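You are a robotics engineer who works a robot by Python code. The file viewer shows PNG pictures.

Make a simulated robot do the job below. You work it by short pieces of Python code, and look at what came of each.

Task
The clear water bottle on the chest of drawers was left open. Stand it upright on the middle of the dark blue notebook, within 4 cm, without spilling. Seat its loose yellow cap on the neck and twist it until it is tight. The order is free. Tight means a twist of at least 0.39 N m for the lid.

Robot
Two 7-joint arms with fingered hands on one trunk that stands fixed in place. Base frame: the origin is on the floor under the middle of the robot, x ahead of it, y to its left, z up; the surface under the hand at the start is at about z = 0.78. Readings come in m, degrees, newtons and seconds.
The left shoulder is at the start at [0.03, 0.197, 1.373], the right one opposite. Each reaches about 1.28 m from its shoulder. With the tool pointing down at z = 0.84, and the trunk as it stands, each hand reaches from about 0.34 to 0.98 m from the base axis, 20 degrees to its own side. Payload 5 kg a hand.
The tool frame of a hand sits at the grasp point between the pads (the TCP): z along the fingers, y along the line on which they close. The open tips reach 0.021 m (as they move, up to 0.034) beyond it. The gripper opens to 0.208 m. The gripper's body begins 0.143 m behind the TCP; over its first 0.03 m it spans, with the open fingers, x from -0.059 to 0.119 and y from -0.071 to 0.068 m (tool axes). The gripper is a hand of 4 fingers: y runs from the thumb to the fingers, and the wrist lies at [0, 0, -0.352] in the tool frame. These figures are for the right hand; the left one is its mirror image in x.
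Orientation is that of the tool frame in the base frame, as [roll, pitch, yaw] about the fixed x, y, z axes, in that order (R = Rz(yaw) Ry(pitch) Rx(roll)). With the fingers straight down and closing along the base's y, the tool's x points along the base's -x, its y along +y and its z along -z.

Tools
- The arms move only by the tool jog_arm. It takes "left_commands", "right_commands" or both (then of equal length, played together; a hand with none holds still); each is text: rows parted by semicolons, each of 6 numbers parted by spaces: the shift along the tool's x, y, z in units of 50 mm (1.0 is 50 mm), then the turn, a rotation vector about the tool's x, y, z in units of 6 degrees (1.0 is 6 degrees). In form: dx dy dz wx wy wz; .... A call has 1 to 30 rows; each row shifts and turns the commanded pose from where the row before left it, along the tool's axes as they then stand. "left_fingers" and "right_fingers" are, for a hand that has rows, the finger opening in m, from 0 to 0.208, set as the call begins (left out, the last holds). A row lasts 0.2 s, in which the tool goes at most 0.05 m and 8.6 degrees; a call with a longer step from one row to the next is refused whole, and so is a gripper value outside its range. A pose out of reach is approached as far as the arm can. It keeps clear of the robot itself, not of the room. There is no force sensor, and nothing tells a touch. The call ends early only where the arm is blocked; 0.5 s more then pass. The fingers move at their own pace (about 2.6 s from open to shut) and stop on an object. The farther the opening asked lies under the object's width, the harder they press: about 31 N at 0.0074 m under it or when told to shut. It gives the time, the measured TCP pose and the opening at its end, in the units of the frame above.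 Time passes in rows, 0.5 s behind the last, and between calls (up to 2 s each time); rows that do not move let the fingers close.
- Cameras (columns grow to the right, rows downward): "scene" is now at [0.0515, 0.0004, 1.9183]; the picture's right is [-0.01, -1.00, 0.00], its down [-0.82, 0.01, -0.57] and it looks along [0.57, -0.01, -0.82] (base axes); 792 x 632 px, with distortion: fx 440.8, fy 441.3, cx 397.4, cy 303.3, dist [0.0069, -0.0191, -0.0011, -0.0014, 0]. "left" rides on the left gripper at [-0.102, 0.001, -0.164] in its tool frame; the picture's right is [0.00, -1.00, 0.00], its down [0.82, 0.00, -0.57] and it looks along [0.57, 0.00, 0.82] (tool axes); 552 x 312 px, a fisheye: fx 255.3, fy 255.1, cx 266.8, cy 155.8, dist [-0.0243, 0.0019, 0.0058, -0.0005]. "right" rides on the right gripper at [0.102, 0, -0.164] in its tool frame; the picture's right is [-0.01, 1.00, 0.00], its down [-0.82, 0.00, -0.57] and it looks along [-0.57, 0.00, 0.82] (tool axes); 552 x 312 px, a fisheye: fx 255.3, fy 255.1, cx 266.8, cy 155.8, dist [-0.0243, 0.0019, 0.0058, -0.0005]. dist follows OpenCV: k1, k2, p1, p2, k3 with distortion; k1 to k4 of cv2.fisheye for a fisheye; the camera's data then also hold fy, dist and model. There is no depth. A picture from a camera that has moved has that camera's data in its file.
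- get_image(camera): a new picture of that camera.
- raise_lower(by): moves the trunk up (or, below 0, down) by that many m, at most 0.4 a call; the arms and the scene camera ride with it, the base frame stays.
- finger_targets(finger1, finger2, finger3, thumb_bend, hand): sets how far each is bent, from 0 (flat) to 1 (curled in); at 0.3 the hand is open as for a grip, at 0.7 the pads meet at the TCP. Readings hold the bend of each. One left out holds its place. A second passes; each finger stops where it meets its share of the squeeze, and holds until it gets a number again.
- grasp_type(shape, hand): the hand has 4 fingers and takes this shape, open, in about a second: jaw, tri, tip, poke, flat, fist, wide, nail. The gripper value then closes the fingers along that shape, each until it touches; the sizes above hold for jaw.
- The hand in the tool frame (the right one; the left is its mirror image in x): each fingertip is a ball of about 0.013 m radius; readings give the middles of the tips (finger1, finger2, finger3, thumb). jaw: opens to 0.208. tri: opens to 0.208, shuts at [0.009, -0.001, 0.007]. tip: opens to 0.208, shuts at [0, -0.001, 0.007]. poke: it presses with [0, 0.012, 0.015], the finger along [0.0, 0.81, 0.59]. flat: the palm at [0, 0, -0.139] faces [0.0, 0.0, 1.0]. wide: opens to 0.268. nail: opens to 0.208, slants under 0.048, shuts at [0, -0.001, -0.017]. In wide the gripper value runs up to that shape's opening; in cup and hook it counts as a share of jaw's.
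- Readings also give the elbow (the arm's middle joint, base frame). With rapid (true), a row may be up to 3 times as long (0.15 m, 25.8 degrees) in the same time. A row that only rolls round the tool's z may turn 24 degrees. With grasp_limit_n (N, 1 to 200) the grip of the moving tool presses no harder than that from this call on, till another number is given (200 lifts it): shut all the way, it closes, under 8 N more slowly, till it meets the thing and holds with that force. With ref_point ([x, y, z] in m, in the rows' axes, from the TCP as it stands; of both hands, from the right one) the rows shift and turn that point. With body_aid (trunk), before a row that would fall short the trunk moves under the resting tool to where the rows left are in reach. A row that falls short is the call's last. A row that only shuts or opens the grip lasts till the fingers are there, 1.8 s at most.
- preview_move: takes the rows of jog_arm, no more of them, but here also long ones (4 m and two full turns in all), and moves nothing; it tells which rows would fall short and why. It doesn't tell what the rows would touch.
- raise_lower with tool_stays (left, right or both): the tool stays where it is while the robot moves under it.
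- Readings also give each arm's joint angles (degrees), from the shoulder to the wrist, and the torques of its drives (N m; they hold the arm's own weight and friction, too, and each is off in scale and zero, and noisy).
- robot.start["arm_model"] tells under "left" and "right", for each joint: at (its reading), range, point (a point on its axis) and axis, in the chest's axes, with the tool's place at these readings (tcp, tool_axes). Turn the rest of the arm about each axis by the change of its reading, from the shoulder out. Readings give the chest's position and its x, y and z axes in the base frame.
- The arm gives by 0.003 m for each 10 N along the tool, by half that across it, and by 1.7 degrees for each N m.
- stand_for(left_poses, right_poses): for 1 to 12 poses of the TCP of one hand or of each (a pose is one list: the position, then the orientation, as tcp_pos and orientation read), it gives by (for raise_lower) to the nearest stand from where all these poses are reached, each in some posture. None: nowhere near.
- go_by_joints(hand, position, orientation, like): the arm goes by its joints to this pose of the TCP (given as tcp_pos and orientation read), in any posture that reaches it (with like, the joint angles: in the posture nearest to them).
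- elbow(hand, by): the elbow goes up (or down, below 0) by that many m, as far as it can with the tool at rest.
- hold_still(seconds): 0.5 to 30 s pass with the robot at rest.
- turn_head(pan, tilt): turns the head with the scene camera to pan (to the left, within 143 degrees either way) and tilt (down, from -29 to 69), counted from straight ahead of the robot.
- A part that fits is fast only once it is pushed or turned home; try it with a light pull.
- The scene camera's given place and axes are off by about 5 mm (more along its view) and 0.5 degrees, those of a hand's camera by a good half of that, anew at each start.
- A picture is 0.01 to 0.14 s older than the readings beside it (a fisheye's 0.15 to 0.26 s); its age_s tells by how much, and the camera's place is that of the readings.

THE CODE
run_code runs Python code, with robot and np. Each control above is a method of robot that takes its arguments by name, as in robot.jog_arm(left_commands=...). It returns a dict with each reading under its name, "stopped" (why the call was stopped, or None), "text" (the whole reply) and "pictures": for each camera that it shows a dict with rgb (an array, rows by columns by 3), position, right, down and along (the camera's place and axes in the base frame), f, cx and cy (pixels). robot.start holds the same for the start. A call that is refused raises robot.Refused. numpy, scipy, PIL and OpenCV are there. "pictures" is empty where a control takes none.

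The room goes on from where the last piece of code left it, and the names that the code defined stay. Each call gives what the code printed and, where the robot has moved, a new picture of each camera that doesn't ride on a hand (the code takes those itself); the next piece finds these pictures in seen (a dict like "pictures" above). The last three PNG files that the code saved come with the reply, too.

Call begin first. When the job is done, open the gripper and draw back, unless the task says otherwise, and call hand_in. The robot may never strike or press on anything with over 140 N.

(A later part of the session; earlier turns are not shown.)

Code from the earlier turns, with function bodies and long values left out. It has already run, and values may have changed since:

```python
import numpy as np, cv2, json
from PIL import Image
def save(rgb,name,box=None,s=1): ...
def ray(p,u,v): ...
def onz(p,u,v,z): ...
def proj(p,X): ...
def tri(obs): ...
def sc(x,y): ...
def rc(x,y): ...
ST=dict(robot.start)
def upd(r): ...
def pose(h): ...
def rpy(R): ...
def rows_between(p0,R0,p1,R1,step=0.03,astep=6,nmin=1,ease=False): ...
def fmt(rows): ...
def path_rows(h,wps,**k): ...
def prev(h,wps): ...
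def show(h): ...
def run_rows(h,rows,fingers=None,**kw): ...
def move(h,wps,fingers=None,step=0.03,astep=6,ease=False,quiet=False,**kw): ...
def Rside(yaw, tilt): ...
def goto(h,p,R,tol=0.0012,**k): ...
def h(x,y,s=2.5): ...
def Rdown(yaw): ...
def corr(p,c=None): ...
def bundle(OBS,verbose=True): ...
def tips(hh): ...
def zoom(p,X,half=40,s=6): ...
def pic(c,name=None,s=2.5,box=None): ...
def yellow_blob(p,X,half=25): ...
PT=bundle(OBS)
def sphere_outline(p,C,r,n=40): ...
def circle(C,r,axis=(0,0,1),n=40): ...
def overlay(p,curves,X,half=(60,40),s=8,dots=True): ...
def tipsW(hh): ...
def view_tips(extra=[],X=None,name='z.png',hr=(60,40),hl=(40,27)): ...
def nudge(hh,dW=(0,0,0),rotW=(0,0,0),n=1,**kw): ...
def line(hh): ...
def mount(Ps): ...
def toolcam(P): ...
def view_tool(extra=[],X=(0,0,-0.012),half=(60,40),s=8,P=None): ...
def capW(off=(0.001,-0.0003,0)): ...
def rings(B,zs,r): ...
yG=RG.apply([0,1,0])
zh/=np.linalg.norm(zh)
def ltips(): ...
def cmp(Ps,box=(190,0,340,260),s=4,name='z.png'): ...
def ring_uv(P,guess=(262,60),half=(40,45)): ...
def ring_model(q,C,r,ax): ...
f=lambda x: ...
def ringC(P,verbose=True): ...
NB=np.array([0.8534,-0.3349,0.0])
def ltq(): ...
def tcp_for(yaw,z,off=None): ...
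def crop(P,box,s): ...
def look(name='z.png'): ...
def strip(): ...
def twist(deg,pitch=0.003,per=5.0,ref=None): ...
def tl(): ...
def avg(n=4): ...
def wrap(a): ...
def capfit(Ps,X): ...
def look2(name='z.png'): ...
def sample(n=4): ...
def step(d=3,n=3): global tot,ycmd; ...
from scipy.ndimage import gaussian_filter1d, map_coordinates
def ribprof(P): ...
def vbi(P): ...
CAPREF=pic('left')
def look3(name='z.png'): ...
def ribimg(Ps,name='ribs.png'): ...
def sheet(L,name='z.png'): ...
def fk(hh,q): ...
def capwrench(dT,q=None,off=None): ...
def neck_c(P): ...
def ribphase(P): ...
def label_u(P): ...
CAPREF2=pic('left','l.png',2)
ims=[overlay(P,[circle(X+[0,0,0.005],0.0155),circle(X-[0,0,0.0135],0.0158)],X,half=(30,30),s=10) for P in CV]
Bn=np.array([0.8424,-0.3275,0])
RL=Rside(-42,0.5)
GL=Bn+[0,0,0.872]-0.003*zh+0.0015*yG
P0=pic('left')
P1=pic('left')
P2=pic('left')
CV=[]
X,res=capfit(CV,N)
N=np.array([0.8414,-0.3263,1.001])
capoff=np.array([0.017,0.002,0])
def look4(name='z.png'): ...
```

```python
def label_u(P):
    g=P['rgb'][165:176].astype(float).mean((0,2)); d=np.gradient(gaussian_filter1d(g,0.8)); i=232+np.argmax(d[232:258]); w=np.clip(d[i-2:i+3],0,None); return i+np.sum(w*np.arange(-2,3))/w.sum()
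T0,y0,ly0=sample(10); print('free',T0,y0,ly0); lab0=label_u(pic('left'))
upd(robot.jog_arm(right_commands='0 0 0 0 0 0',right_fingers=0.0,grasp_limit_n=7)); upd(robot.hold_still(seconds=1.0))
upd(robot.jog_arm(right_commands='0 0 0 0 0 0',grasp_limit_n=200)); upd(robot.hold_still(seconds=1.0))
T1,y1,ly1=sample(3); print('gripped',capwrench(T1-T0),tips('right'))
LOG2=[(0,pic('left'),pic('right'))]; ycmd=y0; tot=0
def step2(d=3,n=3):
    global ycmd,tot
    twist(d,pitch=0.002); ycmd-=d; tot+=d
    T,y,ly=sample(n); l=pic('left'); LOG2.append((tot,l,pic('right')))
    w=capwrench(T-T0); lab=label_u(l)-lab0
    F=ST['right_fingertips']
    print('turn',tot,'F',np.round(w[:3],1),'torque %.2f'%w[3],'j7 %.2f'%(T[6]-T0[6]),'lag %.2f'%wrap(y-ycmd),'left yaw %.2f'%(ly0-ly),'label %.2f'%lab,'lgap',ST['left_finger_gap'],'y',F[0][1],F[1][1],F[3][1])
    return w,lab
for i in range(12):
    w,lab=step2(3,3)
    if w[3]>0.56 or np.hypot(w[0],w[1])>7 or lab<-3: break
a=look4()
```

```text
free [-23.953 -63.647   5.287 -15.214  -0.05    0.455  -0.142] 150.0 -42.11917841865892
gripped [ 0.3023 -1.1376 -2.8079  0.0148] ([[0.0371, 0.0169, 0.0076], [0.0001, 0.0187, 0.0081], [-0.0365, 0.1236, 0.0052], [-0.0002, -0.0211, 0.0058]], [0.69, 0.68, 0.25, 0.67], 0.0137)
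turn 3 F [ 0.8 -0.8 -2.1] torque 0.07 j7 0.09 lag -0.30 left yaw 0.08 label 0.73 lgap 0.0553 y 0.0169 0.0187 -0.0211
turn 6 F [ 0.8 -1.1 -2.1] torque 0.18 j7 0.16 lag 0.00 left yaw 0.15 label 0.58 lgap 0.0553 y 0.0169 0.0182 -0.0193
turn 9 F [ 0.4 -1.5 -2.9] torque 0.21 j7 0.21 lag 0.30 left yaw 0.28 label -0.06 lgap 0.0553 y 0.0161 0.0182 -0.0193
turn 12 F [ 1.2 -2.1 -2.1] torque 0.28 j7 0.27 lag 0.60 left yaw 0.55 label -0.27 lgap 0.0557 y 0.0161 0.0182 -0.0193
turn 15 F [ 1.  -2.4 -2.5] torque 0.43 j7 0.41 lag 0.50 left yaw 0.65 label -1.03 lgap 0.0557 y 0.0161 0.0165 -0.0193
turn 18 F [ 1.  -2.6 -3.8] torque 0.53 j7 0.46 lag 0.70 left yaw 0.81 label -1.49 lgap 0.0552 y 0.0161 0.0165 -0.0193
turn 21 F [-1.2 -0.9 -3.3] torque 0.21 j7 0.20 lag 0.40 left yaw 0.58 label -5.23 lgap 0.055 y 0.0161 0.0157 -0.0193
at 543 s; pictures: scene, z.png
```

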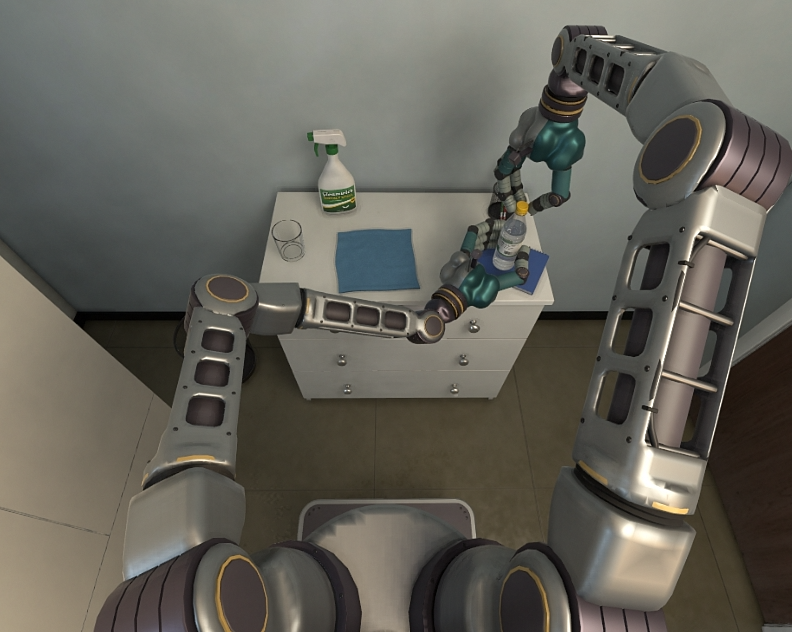

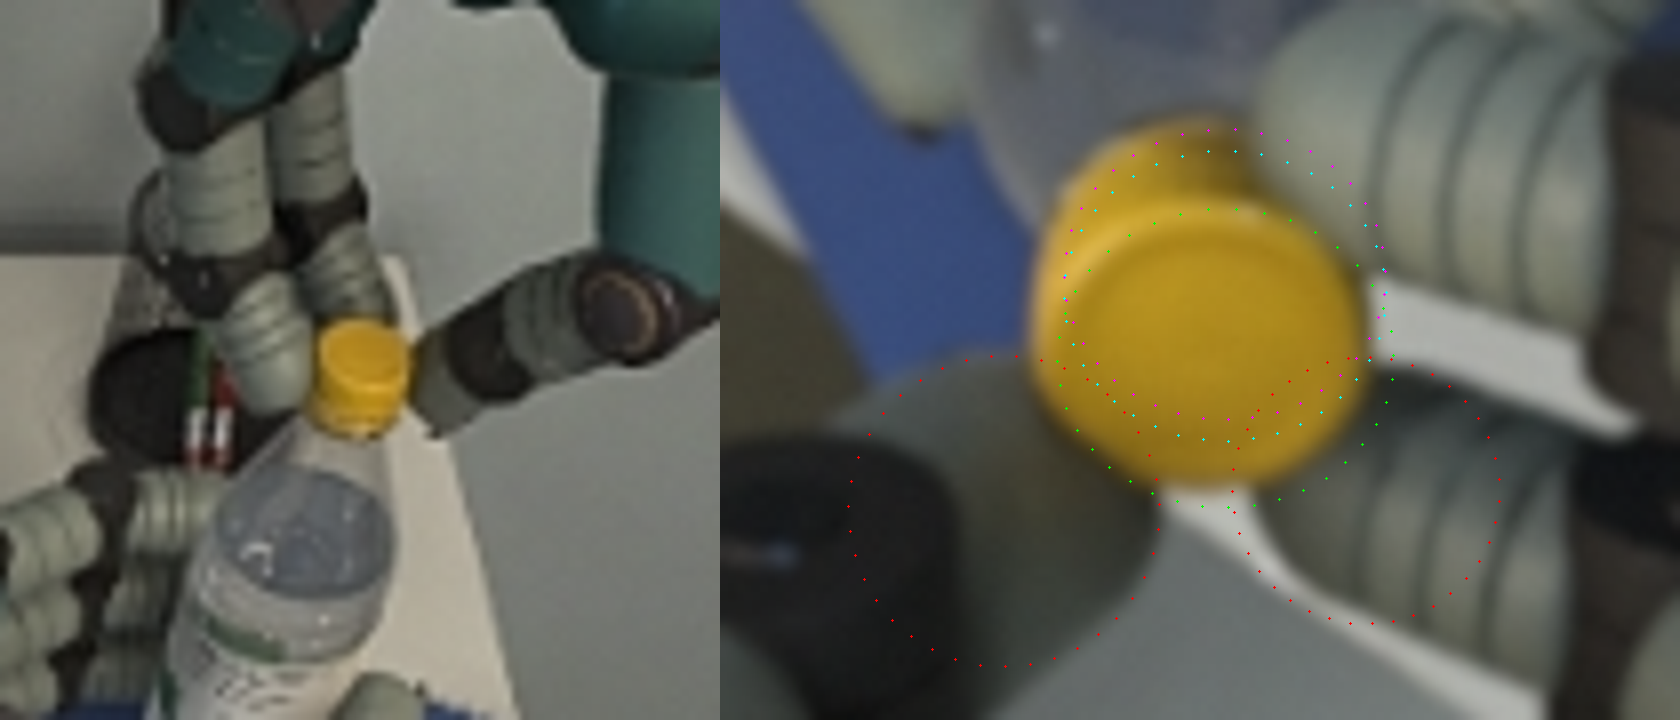

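```python
for i in range(4):
    nudge('right',[0,0,-0.0018]); T,y,ly=sample(2); w=capwrench(T-T0); print('press',w,ST['right_tcp_pos'],ST['right_fingertips'][:2],ST['right_fingertips'][3])
    if abs(w[2])>9: break
lab0=label_u(pic('left'))
for i in range(10):
    w,lab=step2(2,4)
    if w[3]>0.62 or np.hypot(w[0],w[1])>7 or lab<-3.5: break
a=look4()
cmp([LOG2[0][1],LOG2[7][1],LOG2[-1][1]],box=(170,0,360,290),s=3,name='l.png')
```

```text
press [-0.7465 -1.7609  0.0305  0.3685] [0.8515, -0.3406, 1.0061] [[0.0366, 0.0161, 0.0075], [0.0001, 0.0157, 0.0077]] [-0.0005, -0.0193, 0.0048]
press [-0.3679 -0.8951  4.1146  0.3902] [0.8516, -0.3403, 1.0057] [[0.0366, 0.0161, 0.0075], [0.0001, 0.0157, 0.0077]] [0.0001, -0.02, 0.0036]
press [ 0.2129 -0.9304  8.386   0.3517] [0.8517, -0.3398, 1.0063] [[0.0366, 0.0161, 0.0075], [0.0001, 0.0157, 0.0077]] [0.0001, -0.02, 0.0036]
press [-0.9338 -1.5289 10.2369  0.3392] [0.8517, -0.3402, 1.0061] [[0.0366, 0.0161, 0.0075], [0.0001, 0.0157, 0.0077]] [0.0001, -0.02, 0.0036]
turn 23 F [-0.  -1.3 10.5] torque 0.50 j7 0.42 lag 0.70 left yaw 0.68 label -0.22 lgap 0.0541 y 0.0161 0.0157 -0.0199
turn 25 F [-0.9 -0.4  9.6] torque 0.44 j7 0.38 lag 1.00 left yaw 0.76 label -0.49 lgap 0.054 y 0.0161 0.0157 -0.0199
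turn 27 F [-1.  -0.6  8.7] torque 0.57 j7 0.50 lag 0.80 left yaw 0.91 label -1.27 lgap 0.054 y 0.0161 0.0157 -0.0199
turn 29 F [-0.9 -0.6  9.8] torque 0.52 j7 0.46 lag 1.00 left yaw 1.08 label -1.50 lgap 0.054 y 0.0161 0.0157 -0.0188
turn 31 F [-1.9 -0.2  9.3] torque 0.61 j7 0.59 lag 1.10 left yaw 0.98 label -2.05 lgap 0.054 y 0.0161 0.0157 -0.0188
turn 33 F [-2.   0.2  8.2] torque 0.65 j7 0.60 lag 1.20 left yaw 1.11 label -2.22 lgap 0.054 y 0.0161 0.0157 -0.0188
at 564 s; pictures: scene, z.png, l.png
```

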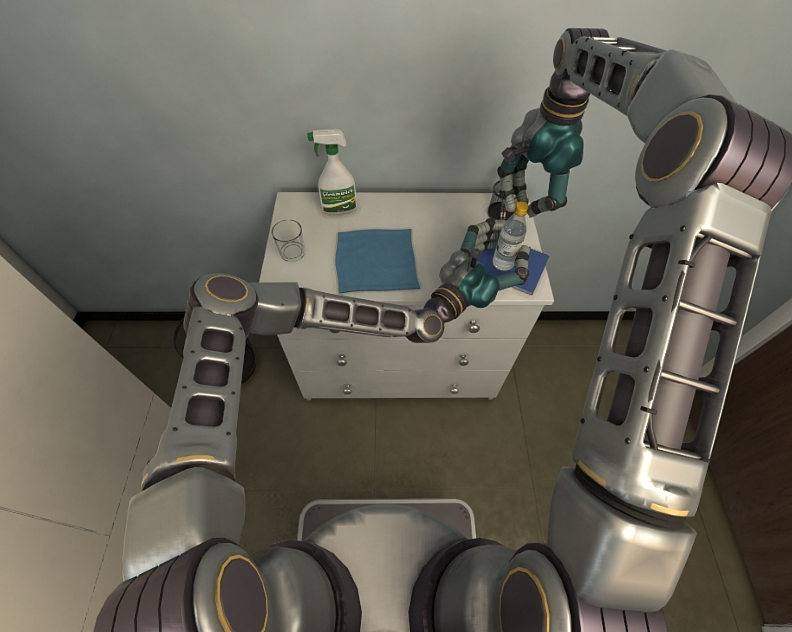

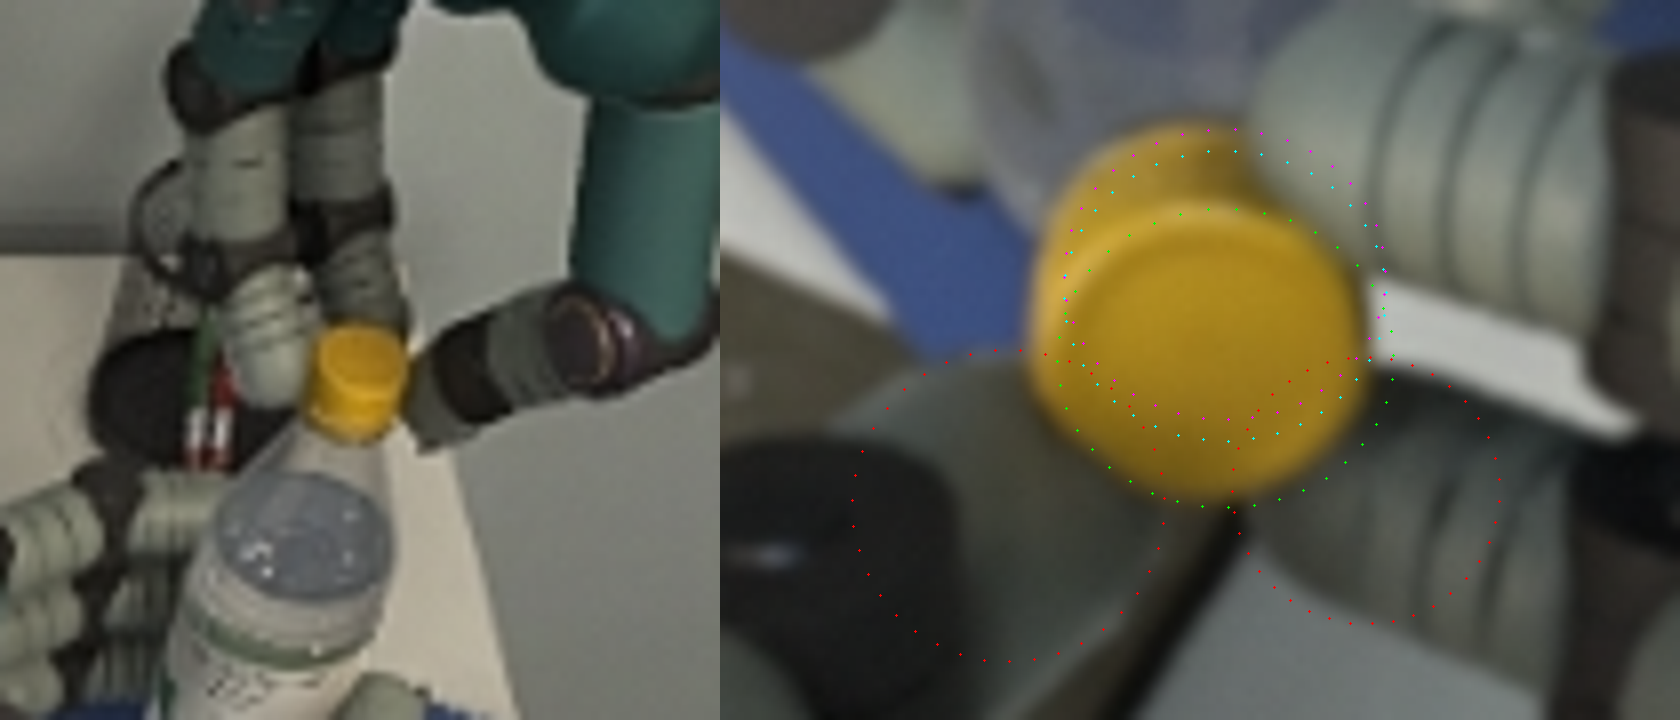

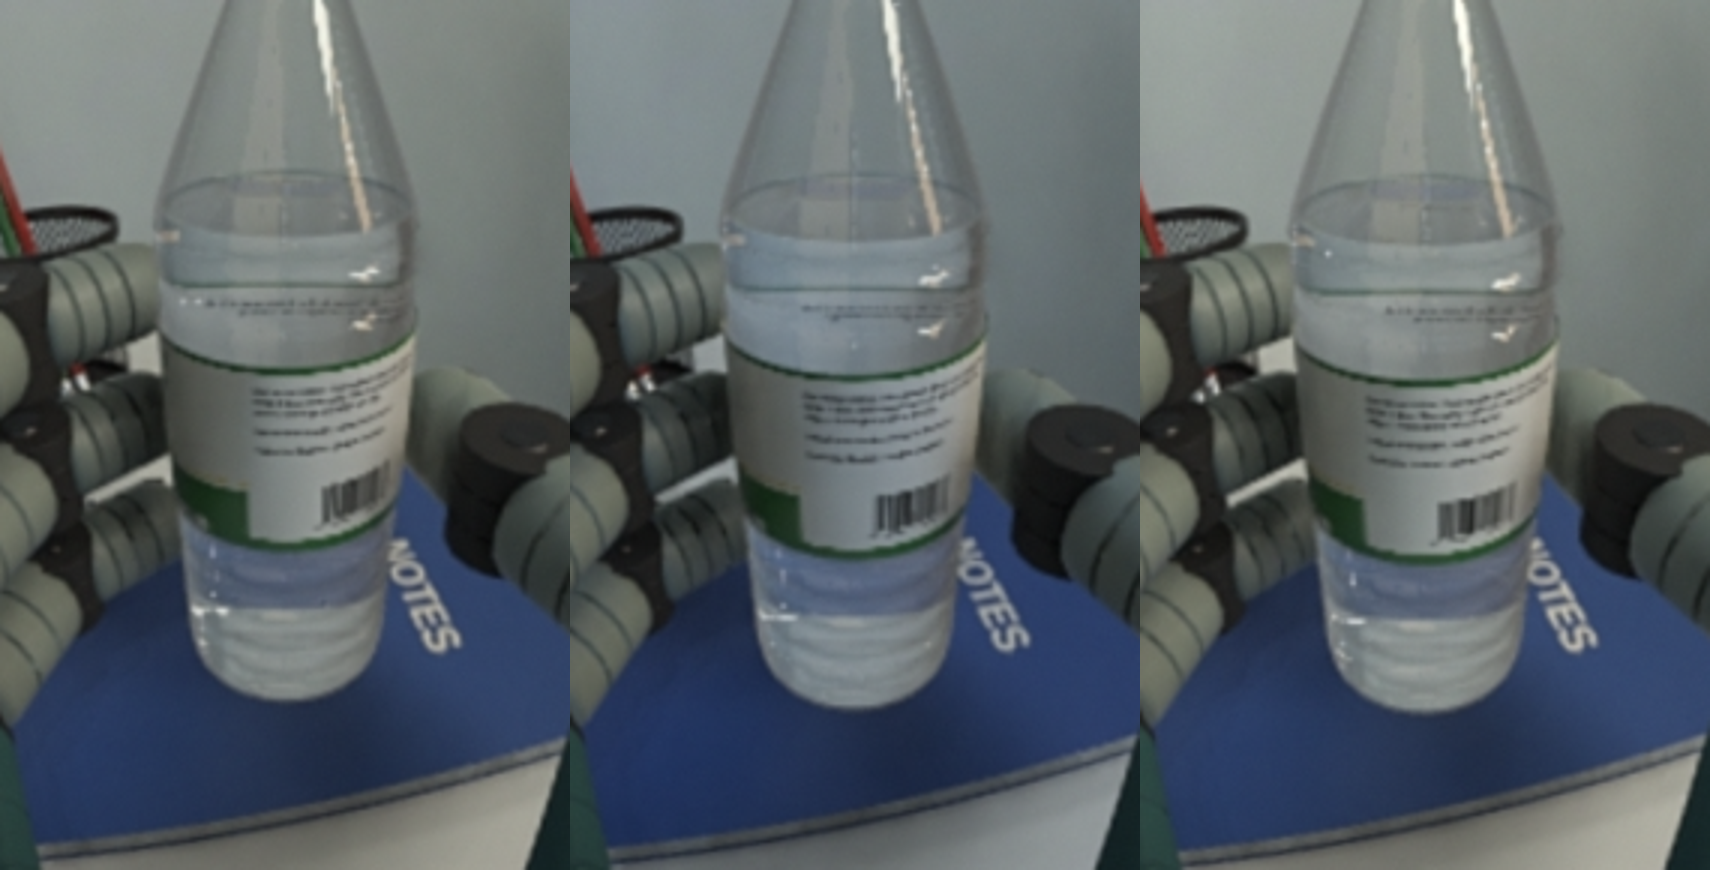

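```python
upd(robot.jog_arm(right_commands='0 0 -0.04 0 0 0; 0 0 -0.04 0 0 0',right_fingers=0.046)); upd(robot.hold_still(seconds=1.2)); tl(); print(tips('right'))
T,y,ly=sample(6); print('free again',T,'j7 zero',T[6],'yaw lag',wrap(y-ycmd),'left yaw',ly0-ly)
nudge('right',[0,0,0.085],n=5)
upd(robot.grasp_type(shape='jaw',hand='right'))
CV=[]
for yaw in (110,20):
    goto('right',[0.845,-0.33,1.10],Rdown(yaw),astep=8)
    upd(robot.hold_still(seconds=0.6)); P=pic('right'); CV.append(P)
X,res=capfit(CV,N); print(X,res,'from the middle',X[:2]-NB[:2])
nbp=np.array([PT['nb%d'%i] for i in(1,2,3,4)]); nbp[:,2]=0.7895
edge=np.vstack([np.linspace(nbp[i],nbp[(i+1)%4],15) for i in range(4)])
Image.fromarray(overlay(CV[-1],[edge,circle(NB+[0,0,0.7895],0.04)],NB+[0,0,0.84],half=(110,80),s=5)).save('z.png')
```

```text
R [0.8493, -0.3422, 1.0056] [179.9, 0.1, 117.0] j7 -26.3 tq [-24.27, -62.91, 4.2, -15.72, -0.18, 0.12, -0.11] gap 0.0465 
   L [0.8412, -0.3238, 0.871] [148.1, 89.7, 106.0] [-19.89, -42.09, 27.89, 6.53, -3.56, -3.08, 0.4]
([[0.0368, 0.036, 0.0086], [-0.0006, 0.0358, 0.0085], [-0.0369, 0.1649, -0.0201], [0.0002, -0.0388, 0.0063]], [0.61, 0.61, 0.0, 0.61], 0.0465)
free again [-23.97   -62.5567   4.4567 -16.045   -0.1917   0.2817  -0.0283] j7 zero -0.028333333333333332 yaw lag 0.0 left yaw 0.01353305887192846
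right [0.8454, -0.3291, 1.0995] [-179.9, -0.1, 110.0] gap 0.2074 q [1.7, 44.7, -2.1, 54.4, -18.8, 80.0, -20.0] tq [-23.79, -60.99, 3.12, -15.72, 0.03, 0.27, -0.24] elbow [0.3973, -0.3173, 1.4932] chest [0.0057, -0.0011, 1.2043]
right [0.8461, -0.3306, 1.0994] [-180.0, 0.3, 19.8] gap 0.2074 q [-5.5, 45.5, -17.7, 54.8, -7.7, 78.5, 64.7] tq [-24.2, -60.56, 1.56, -17.05, -0.39, 0.42, -0.04] elbow [0.4009, -0.282, 1.5042] chest [0.0063, -0.0022, 1.2068]
[ 0.8371 -0.3247  0.9985] [0.0008, 0.0008] from the middle [-0.0163  0.0102]
at 580 s; pictures: scene, z.png
```

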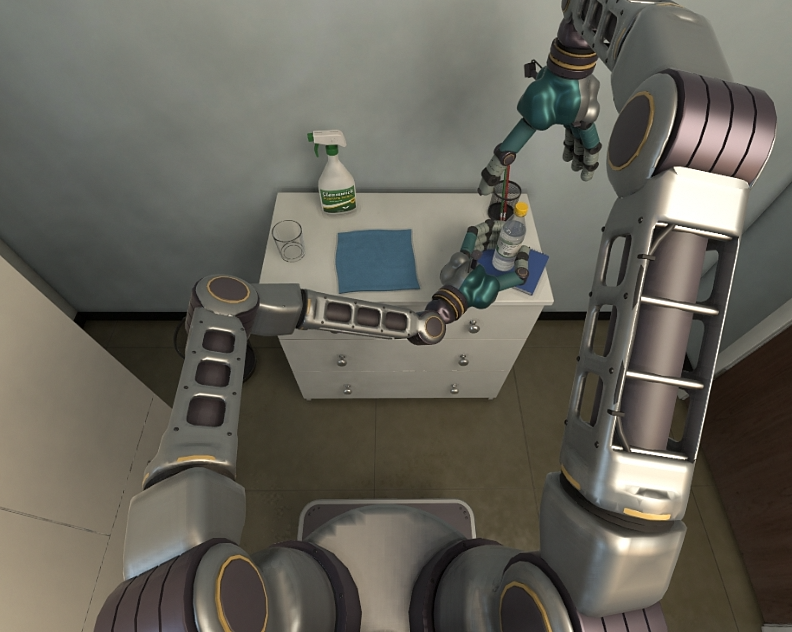

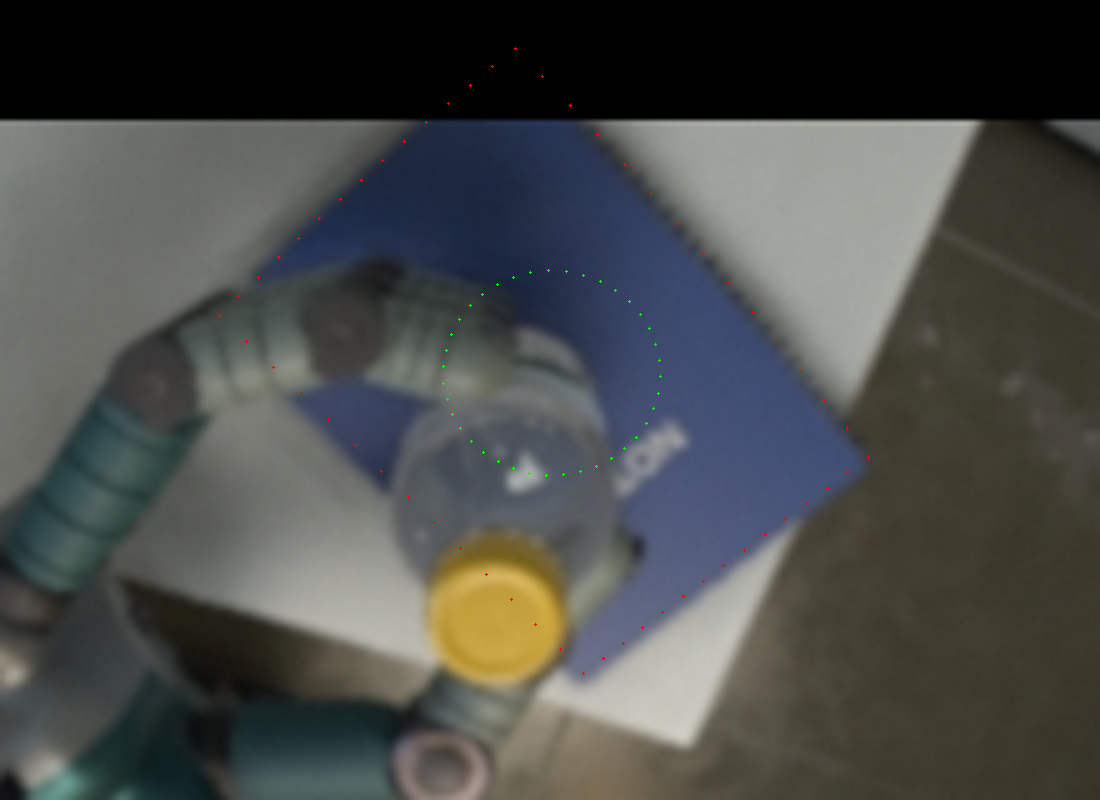

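```python
Tb=np.array(ST['left_joint torques']); P0=pic('left'); ltq()
nudge('left',[0,0,0.005],n=3); ltq(); P1=pic('left')
loaded=ST['left_joint torques'][4]+ST['left_joint torques'][5]
if loaded<Tb[4]+Tb[5]-0.7:
    nudge('left',[0.0145,-0.009,0],n=5); ltq()
    for i in range(8):
        nudge('left',[0,0,-0.0012]); ltq()
        t=ST['left_joint torques']
        if t[4]+t[5]>loaded+1.2: break
P2=pic('left'); cmp([P0,P1,P2],box=(170,0,360,290),s=3,name='l.png')
```

```text
[0.8411, -0.3239, 0.871] [146.9, 89.6, 104.6] tq [-18.82, -42.43, 27.38, 6.7, -3.43, -3.34, 0.31]
[0.8402, -0.3236, 0.8761] [152.1, 89.6, 110.0] tq [-19.14, -44.84, 31.36, 6.49, -4.38, -4.2, 0.38]
[0.855, -0.3338, 0.8758] [142.8, 89.6, 100.8] tq [-19.69, -46.62, 30.71, 6.25, -4.24, -4.31, 0.32]
[0.8558, -0.3323, 0.8742] [141.1, 89.6, 99.0] tq [-19.23, -46.17, 30.84, 5.44, -4.09, -4.33, 0.49]
[0.8546, -0.3334, 0.8722] [142.1, 89.6, 99.9] tq [-19.67, -45.79, 30.43, 5.5, -4.26, -4.33, 0.42]
[0.8559, -0.3341, 0.8723] [142.8, 89.6, 100.8] tq [-19.3, -46.42, 30.53, 6.61, -4.13, -4.4, 0.4]
[0.8561, -0.3328, 0.8719] [141.6, 89.6, 99.4] tq [-19.01, -45.2, 30.32, 6.4, -3.98, -4.31, 0.44]
[0.8557, -0.3327, 0.8718] [137.9, 89.6, 95.8] tq [-18.88, -43.53, 27.14, 6.32, -3.48, -3.71, 0.46]
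at 584 s; pictures: scene, l.png
```

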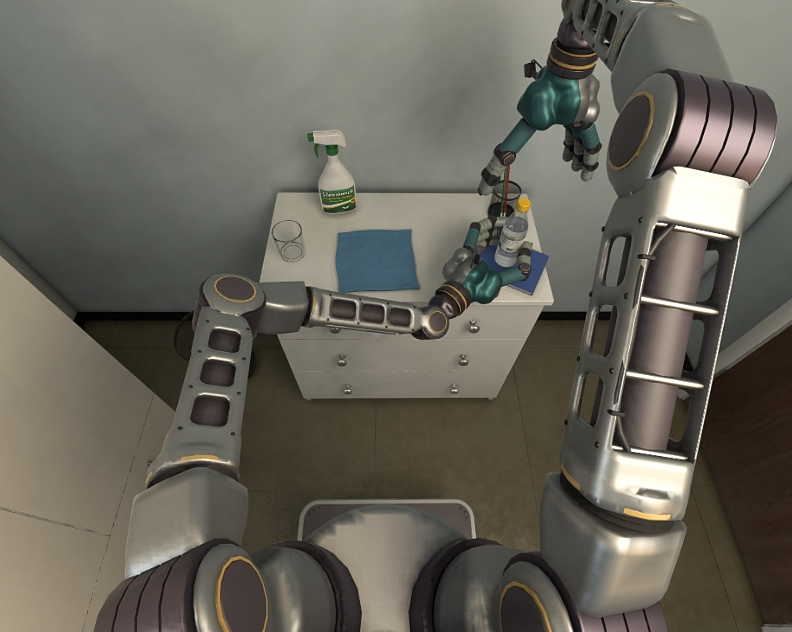

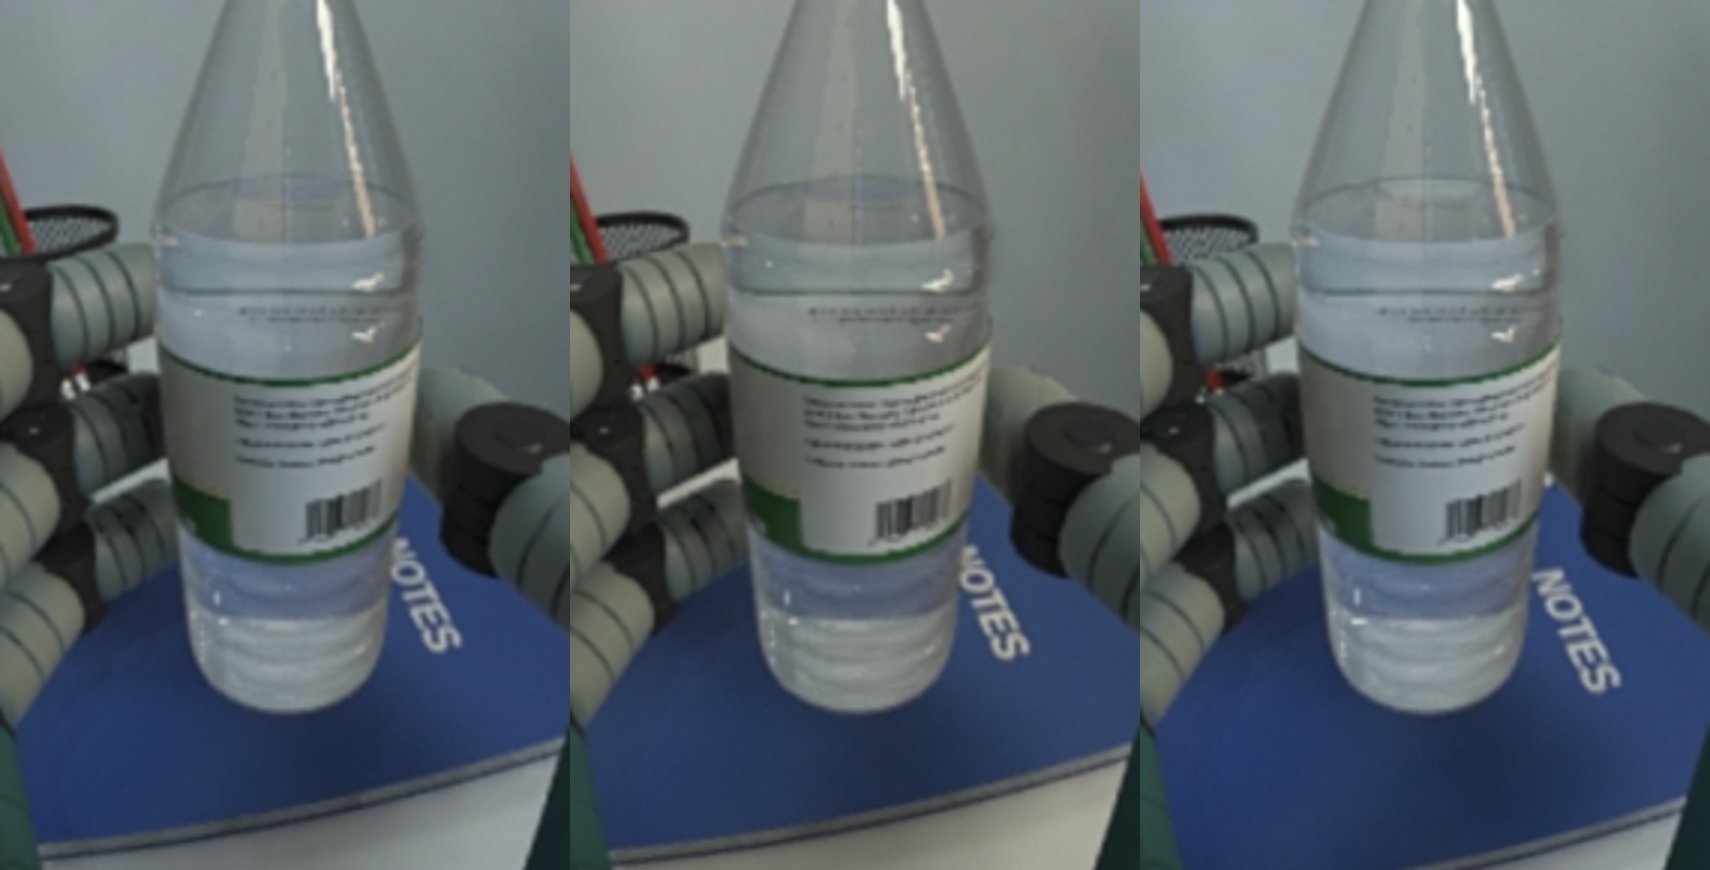

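```python
upd(robot.jog_arm(left_commands='0 0 0 0 0 0',grasp_limit_n=6))
upd(robot.jog_arm(left_commands='0 0 0 0 0 0',left_fingers=0.064)); upd(robot.hold_still(seconds=0.5))
upd(robot.jog_arm(left_commands='0 0 0 0 0 0',left_fingers=0.12)); upd(robot.hold_still(seconds=1.2)); ltips()
goto('left',[0.8615,-0.339,0.901],Rside(-41.6,6.9),step=0.008,astep=2)
upd(robot.hold_still(seconds=0.6)); F1=pic('left')
cmp([CAPREF,CAPREF2,F1],box=(226,0,306,50),s=7,name='cap.png')
p0,Rr=pose('left')
move('left',[(p0-0.15*zh+[0,0,0.02],Rr)],step=0.02)
upd(robot.jog_arm(left_commands='0 0 0 0 0 0',left_fingers=0.2))
move('left',[([0.66,-0.13,1.00],Rside(-42,15))],step=0.025)
goto('right',[0.72,-0.45,1.16],Rdown(150),astep=8)
upd(robot.hold_still(seconds=1.0))
F2=pic('left','l.png',2); F3=pic('right','r.png',2)
```

```text
[0.854, -0.3337, 0.8697] [144.7, 89.5, 102.5] [[-0.0375, 0.072, 0.0082], [-0.0003, 0.073, 0.0091], [0.0369, 0.0721, 0.0076], [0.0001, -0.0746, 0.0062]] 0.1192 tq [-18.91, -43.57, 26.39, 6.05, -3.46, -3.23, 0.28] | right gap 0.2074
left [0.8595, -0.3407, 0.9008] [178.0, 82.9, 136.4] gap 0.1195 q [14.7, 89.1, 43.1, 94.0, -26.5, -43.8, 32.0] tq [-20.1, -45.58, 27.74, 3.0, -3.4, -2.91, 0.28] elbow [0.503, 0.277, 1.1532] chest [0.0063, -0.0022, 1.2068]
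left [0.7474, -0.2391, 0.9199] [178.6, 82.6, 136.4] gap 0.1195 q [25.9, 81.1, 40.5, 117.7, -28.2, -53.6, 28.7] tq [-17.06, -38.07, 26.28, 5.29, -4.19, -2.66, 0.34] elbow [0.4712, 0.3868, 1.1821] chest [0.006, -0.0016, 1.2068]
left [0.6613, -0.1283, 0.9983] [-179.7, 75.2, 138.3] gap 0.199 q [34.4, 60.3, 44.1, 139.2, -16.2, -52.2, 28.8] tq [-14.65, -33.85, 22.65, 3.81, -3.92, -2.59, 0.19] elbow [0.4016, 0.4738, 1.3299] chest [0.0046, -0.0005, 1.2069]
right [0.7196, -0.4508, 1.1608] [-180.0, 0.1, 149.8] gap 0.2074 q [14.1, 26.8, 5.0, 72.9, -22.7, 77.5, -65.3] tq [-18.31, -52.93, 5.99, -14.74, -0.05, 0.53, 0.1] elbow [0.279, -0.3919, 1.5693] chest [0.0053, -0.0006, 1.2056]
at 605 s; pictures: scene, cap.png, l.png, r.png
```

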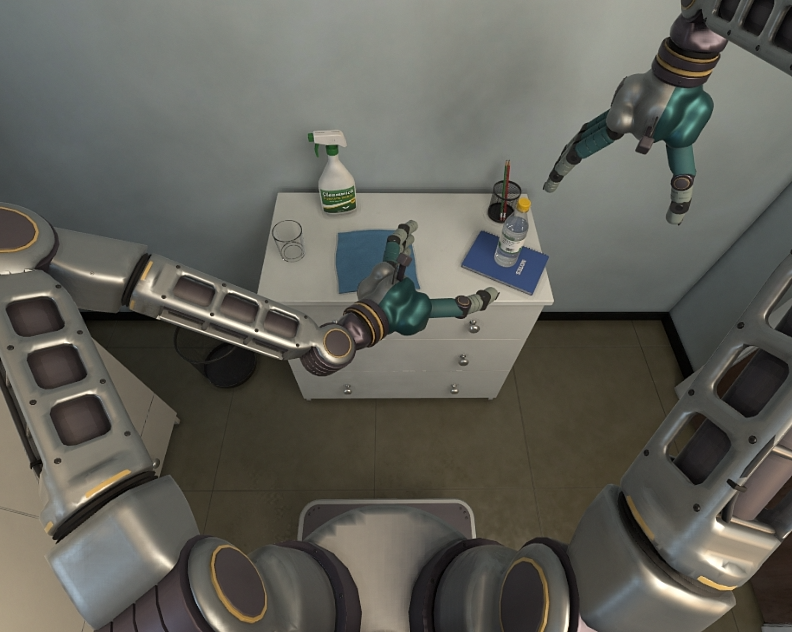

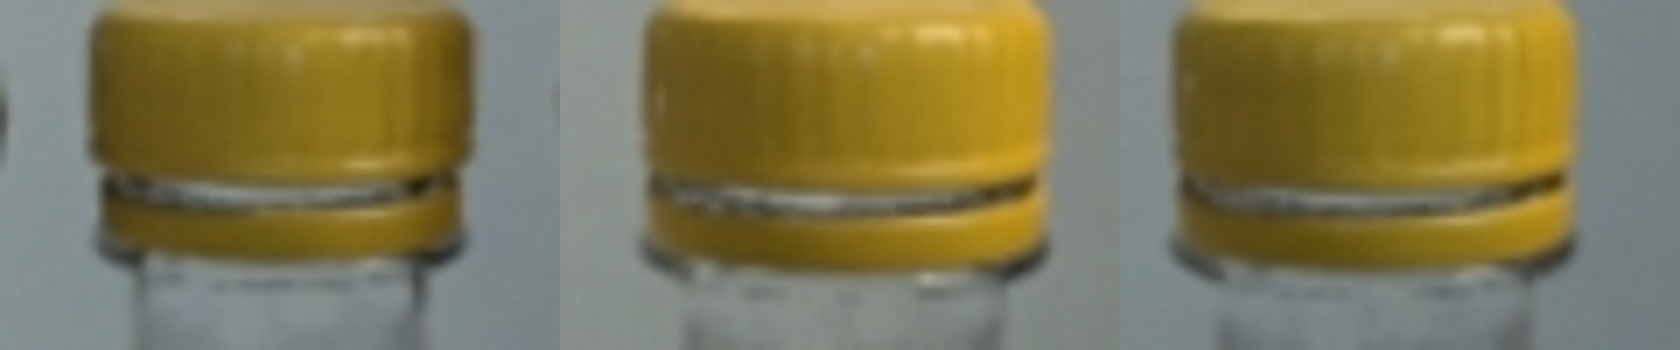

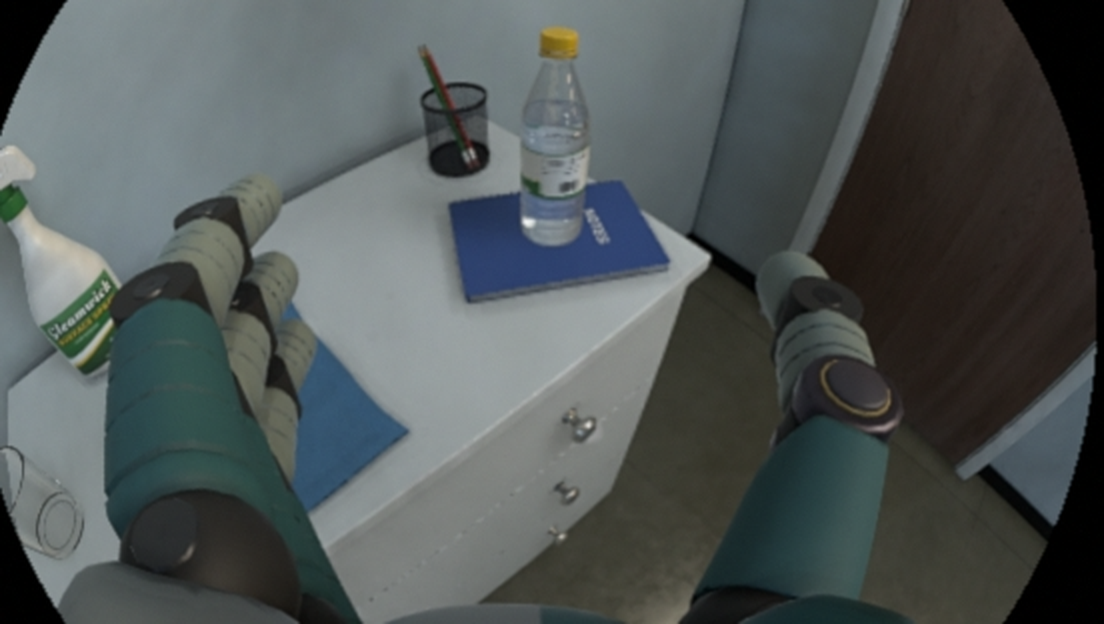

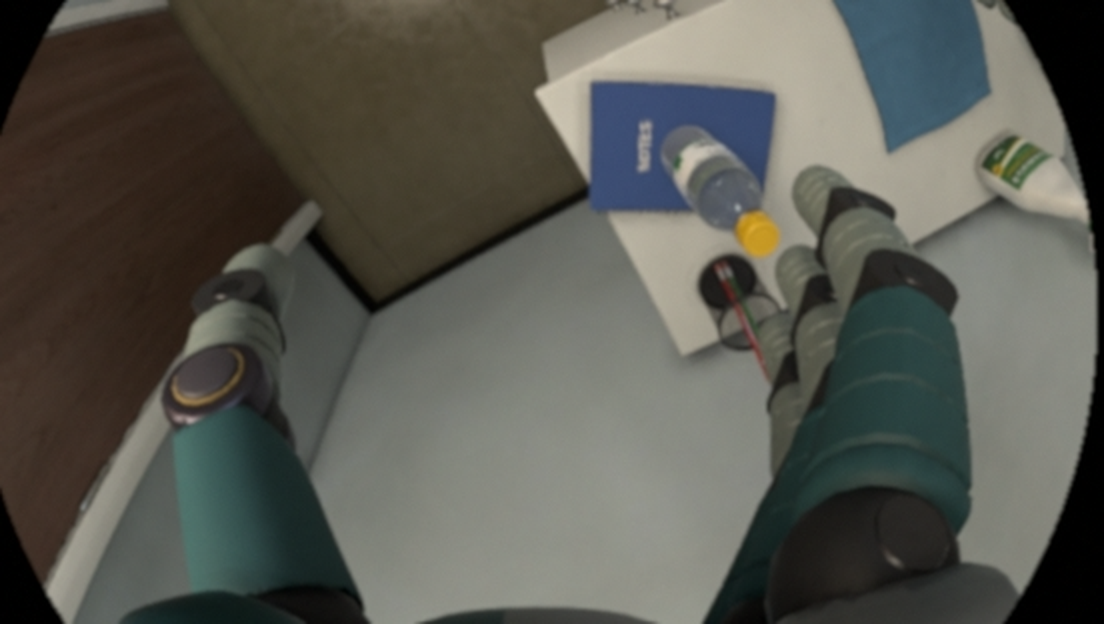

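```python
X,res=capfit([F2,F3],np.array([0.852,-0.334,1.0])); 
cs=[tri([(corr(F2),*rc(*a)),(corr(F3),*rc(*b))])[0] for a,b in [((449,203),(762,211)),((621,182),(591,209)),((668,262),(592,82)),((467,297),(775,94))]]
print('cap',X,res,'notebook corners',np.array(cs),'middle',np.mean(cs,0),'offset',np.linalg.norm(X[:2]-np.mean(cs,0)[:2]))
move('left',[([0.60,0.05,1.08],Rside(-35,20)),([0.62,0.36,1.12],Rside(-30,25))],step=0.03)
upd(robot.hold_still(seconds=1.0))
SF=pic('scene')
pts=[circle(PT['glassrim'],0.039),np.array([PT[k] for k in('clothBL','clothBR','clothFL','clothFR','nb1','nb2','nb3','nb4','nozzle','pencil')]),circle(NB+[0,0,0.79],0.04)]
q=corr(SF); im=crop(SF,(245,115,570,315),4)
for c in pts:
    for a in (proj(q,c)-[245,115]+.5)*4-.5: cv2.circle(im,(int(a[0]),int(a[1])),2,(255,0,0),-1)
Image.fromarray(im).save('z.png')
```

```text
cap [ 0.8525 -0.3331  0.9971] [0.0001, 0.0001] notebook corners [[ 0.9629 -0.2763  0.7914]
 [ 0.8654 -0.4617  0.787 ]
 [ 0.737  -0.391   0.7878]
 [ 0.8358 -0.2085  0.7861]] middle [ 0.8503 -0.3344  0.7881] offset 0.002581091011668253
left [0.6333, -0.0445, 1.0385] [-179.2, 72.4, 141.8] gap 0.199 q [44.0, 47.4, 48.8, 147.1, -14.0, -47.9, 33.5] tq [-13.62, -31.42, 18.74, 1.12, -3.71, -2.81, 0.29] elbow [0.3238, 0.5224, 1.4118] chest [0.0052, -0.0004, 1.2055]
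at 607 s; pictures: scene, z.png
```

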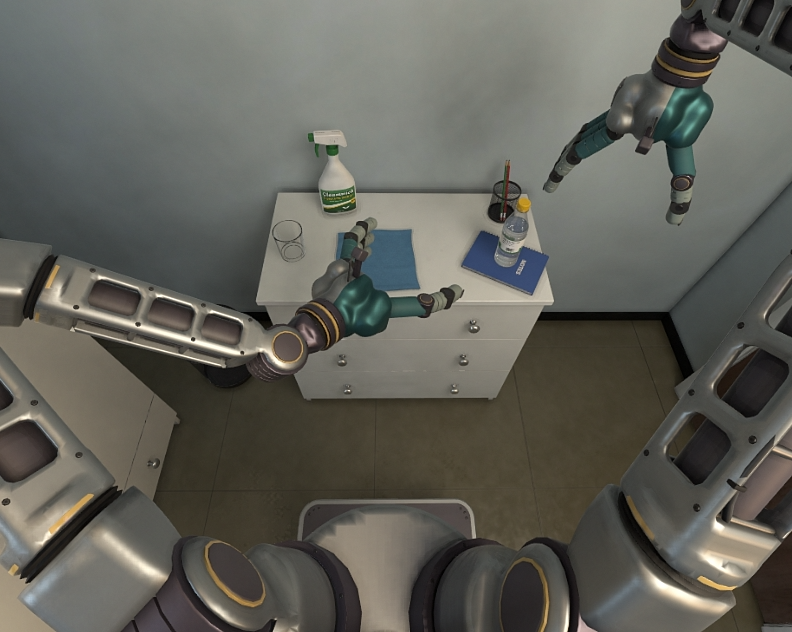

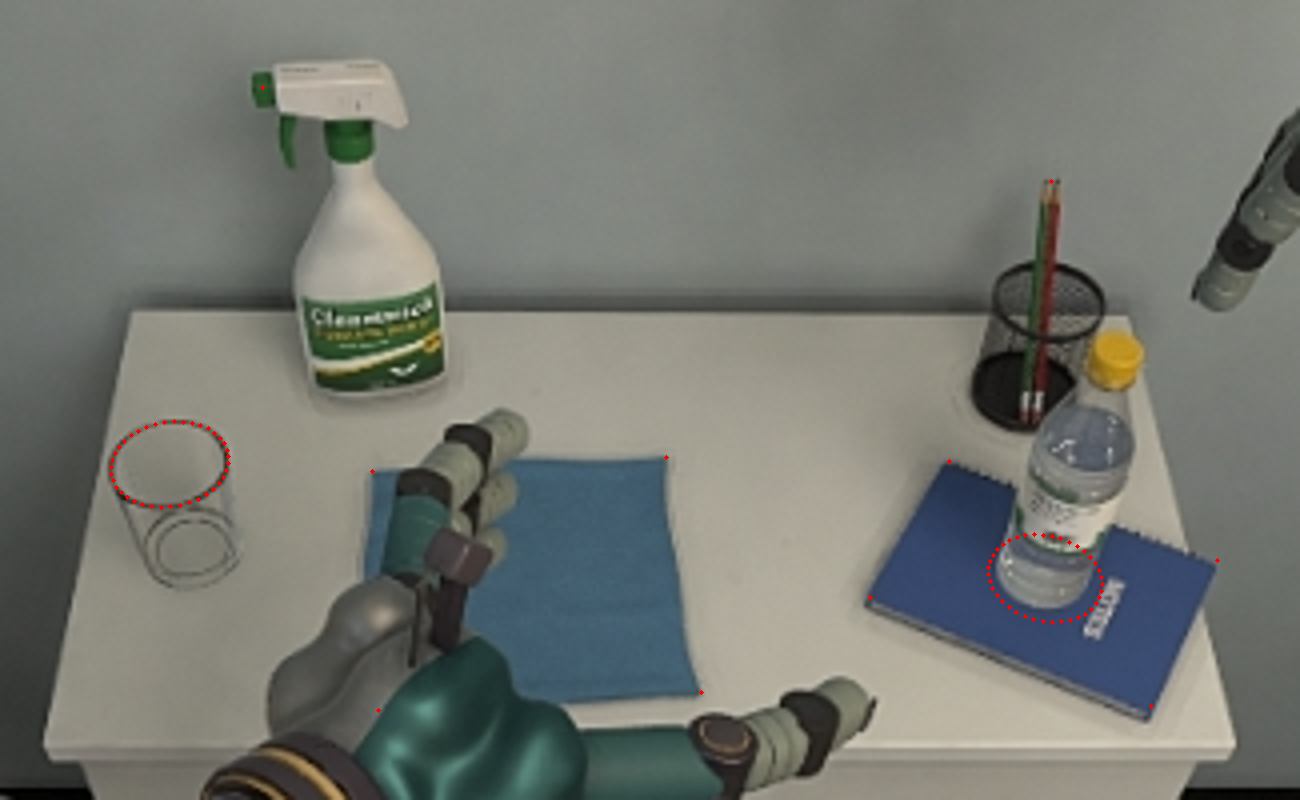

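Request:
hand_in()

```text
Handed in.
```

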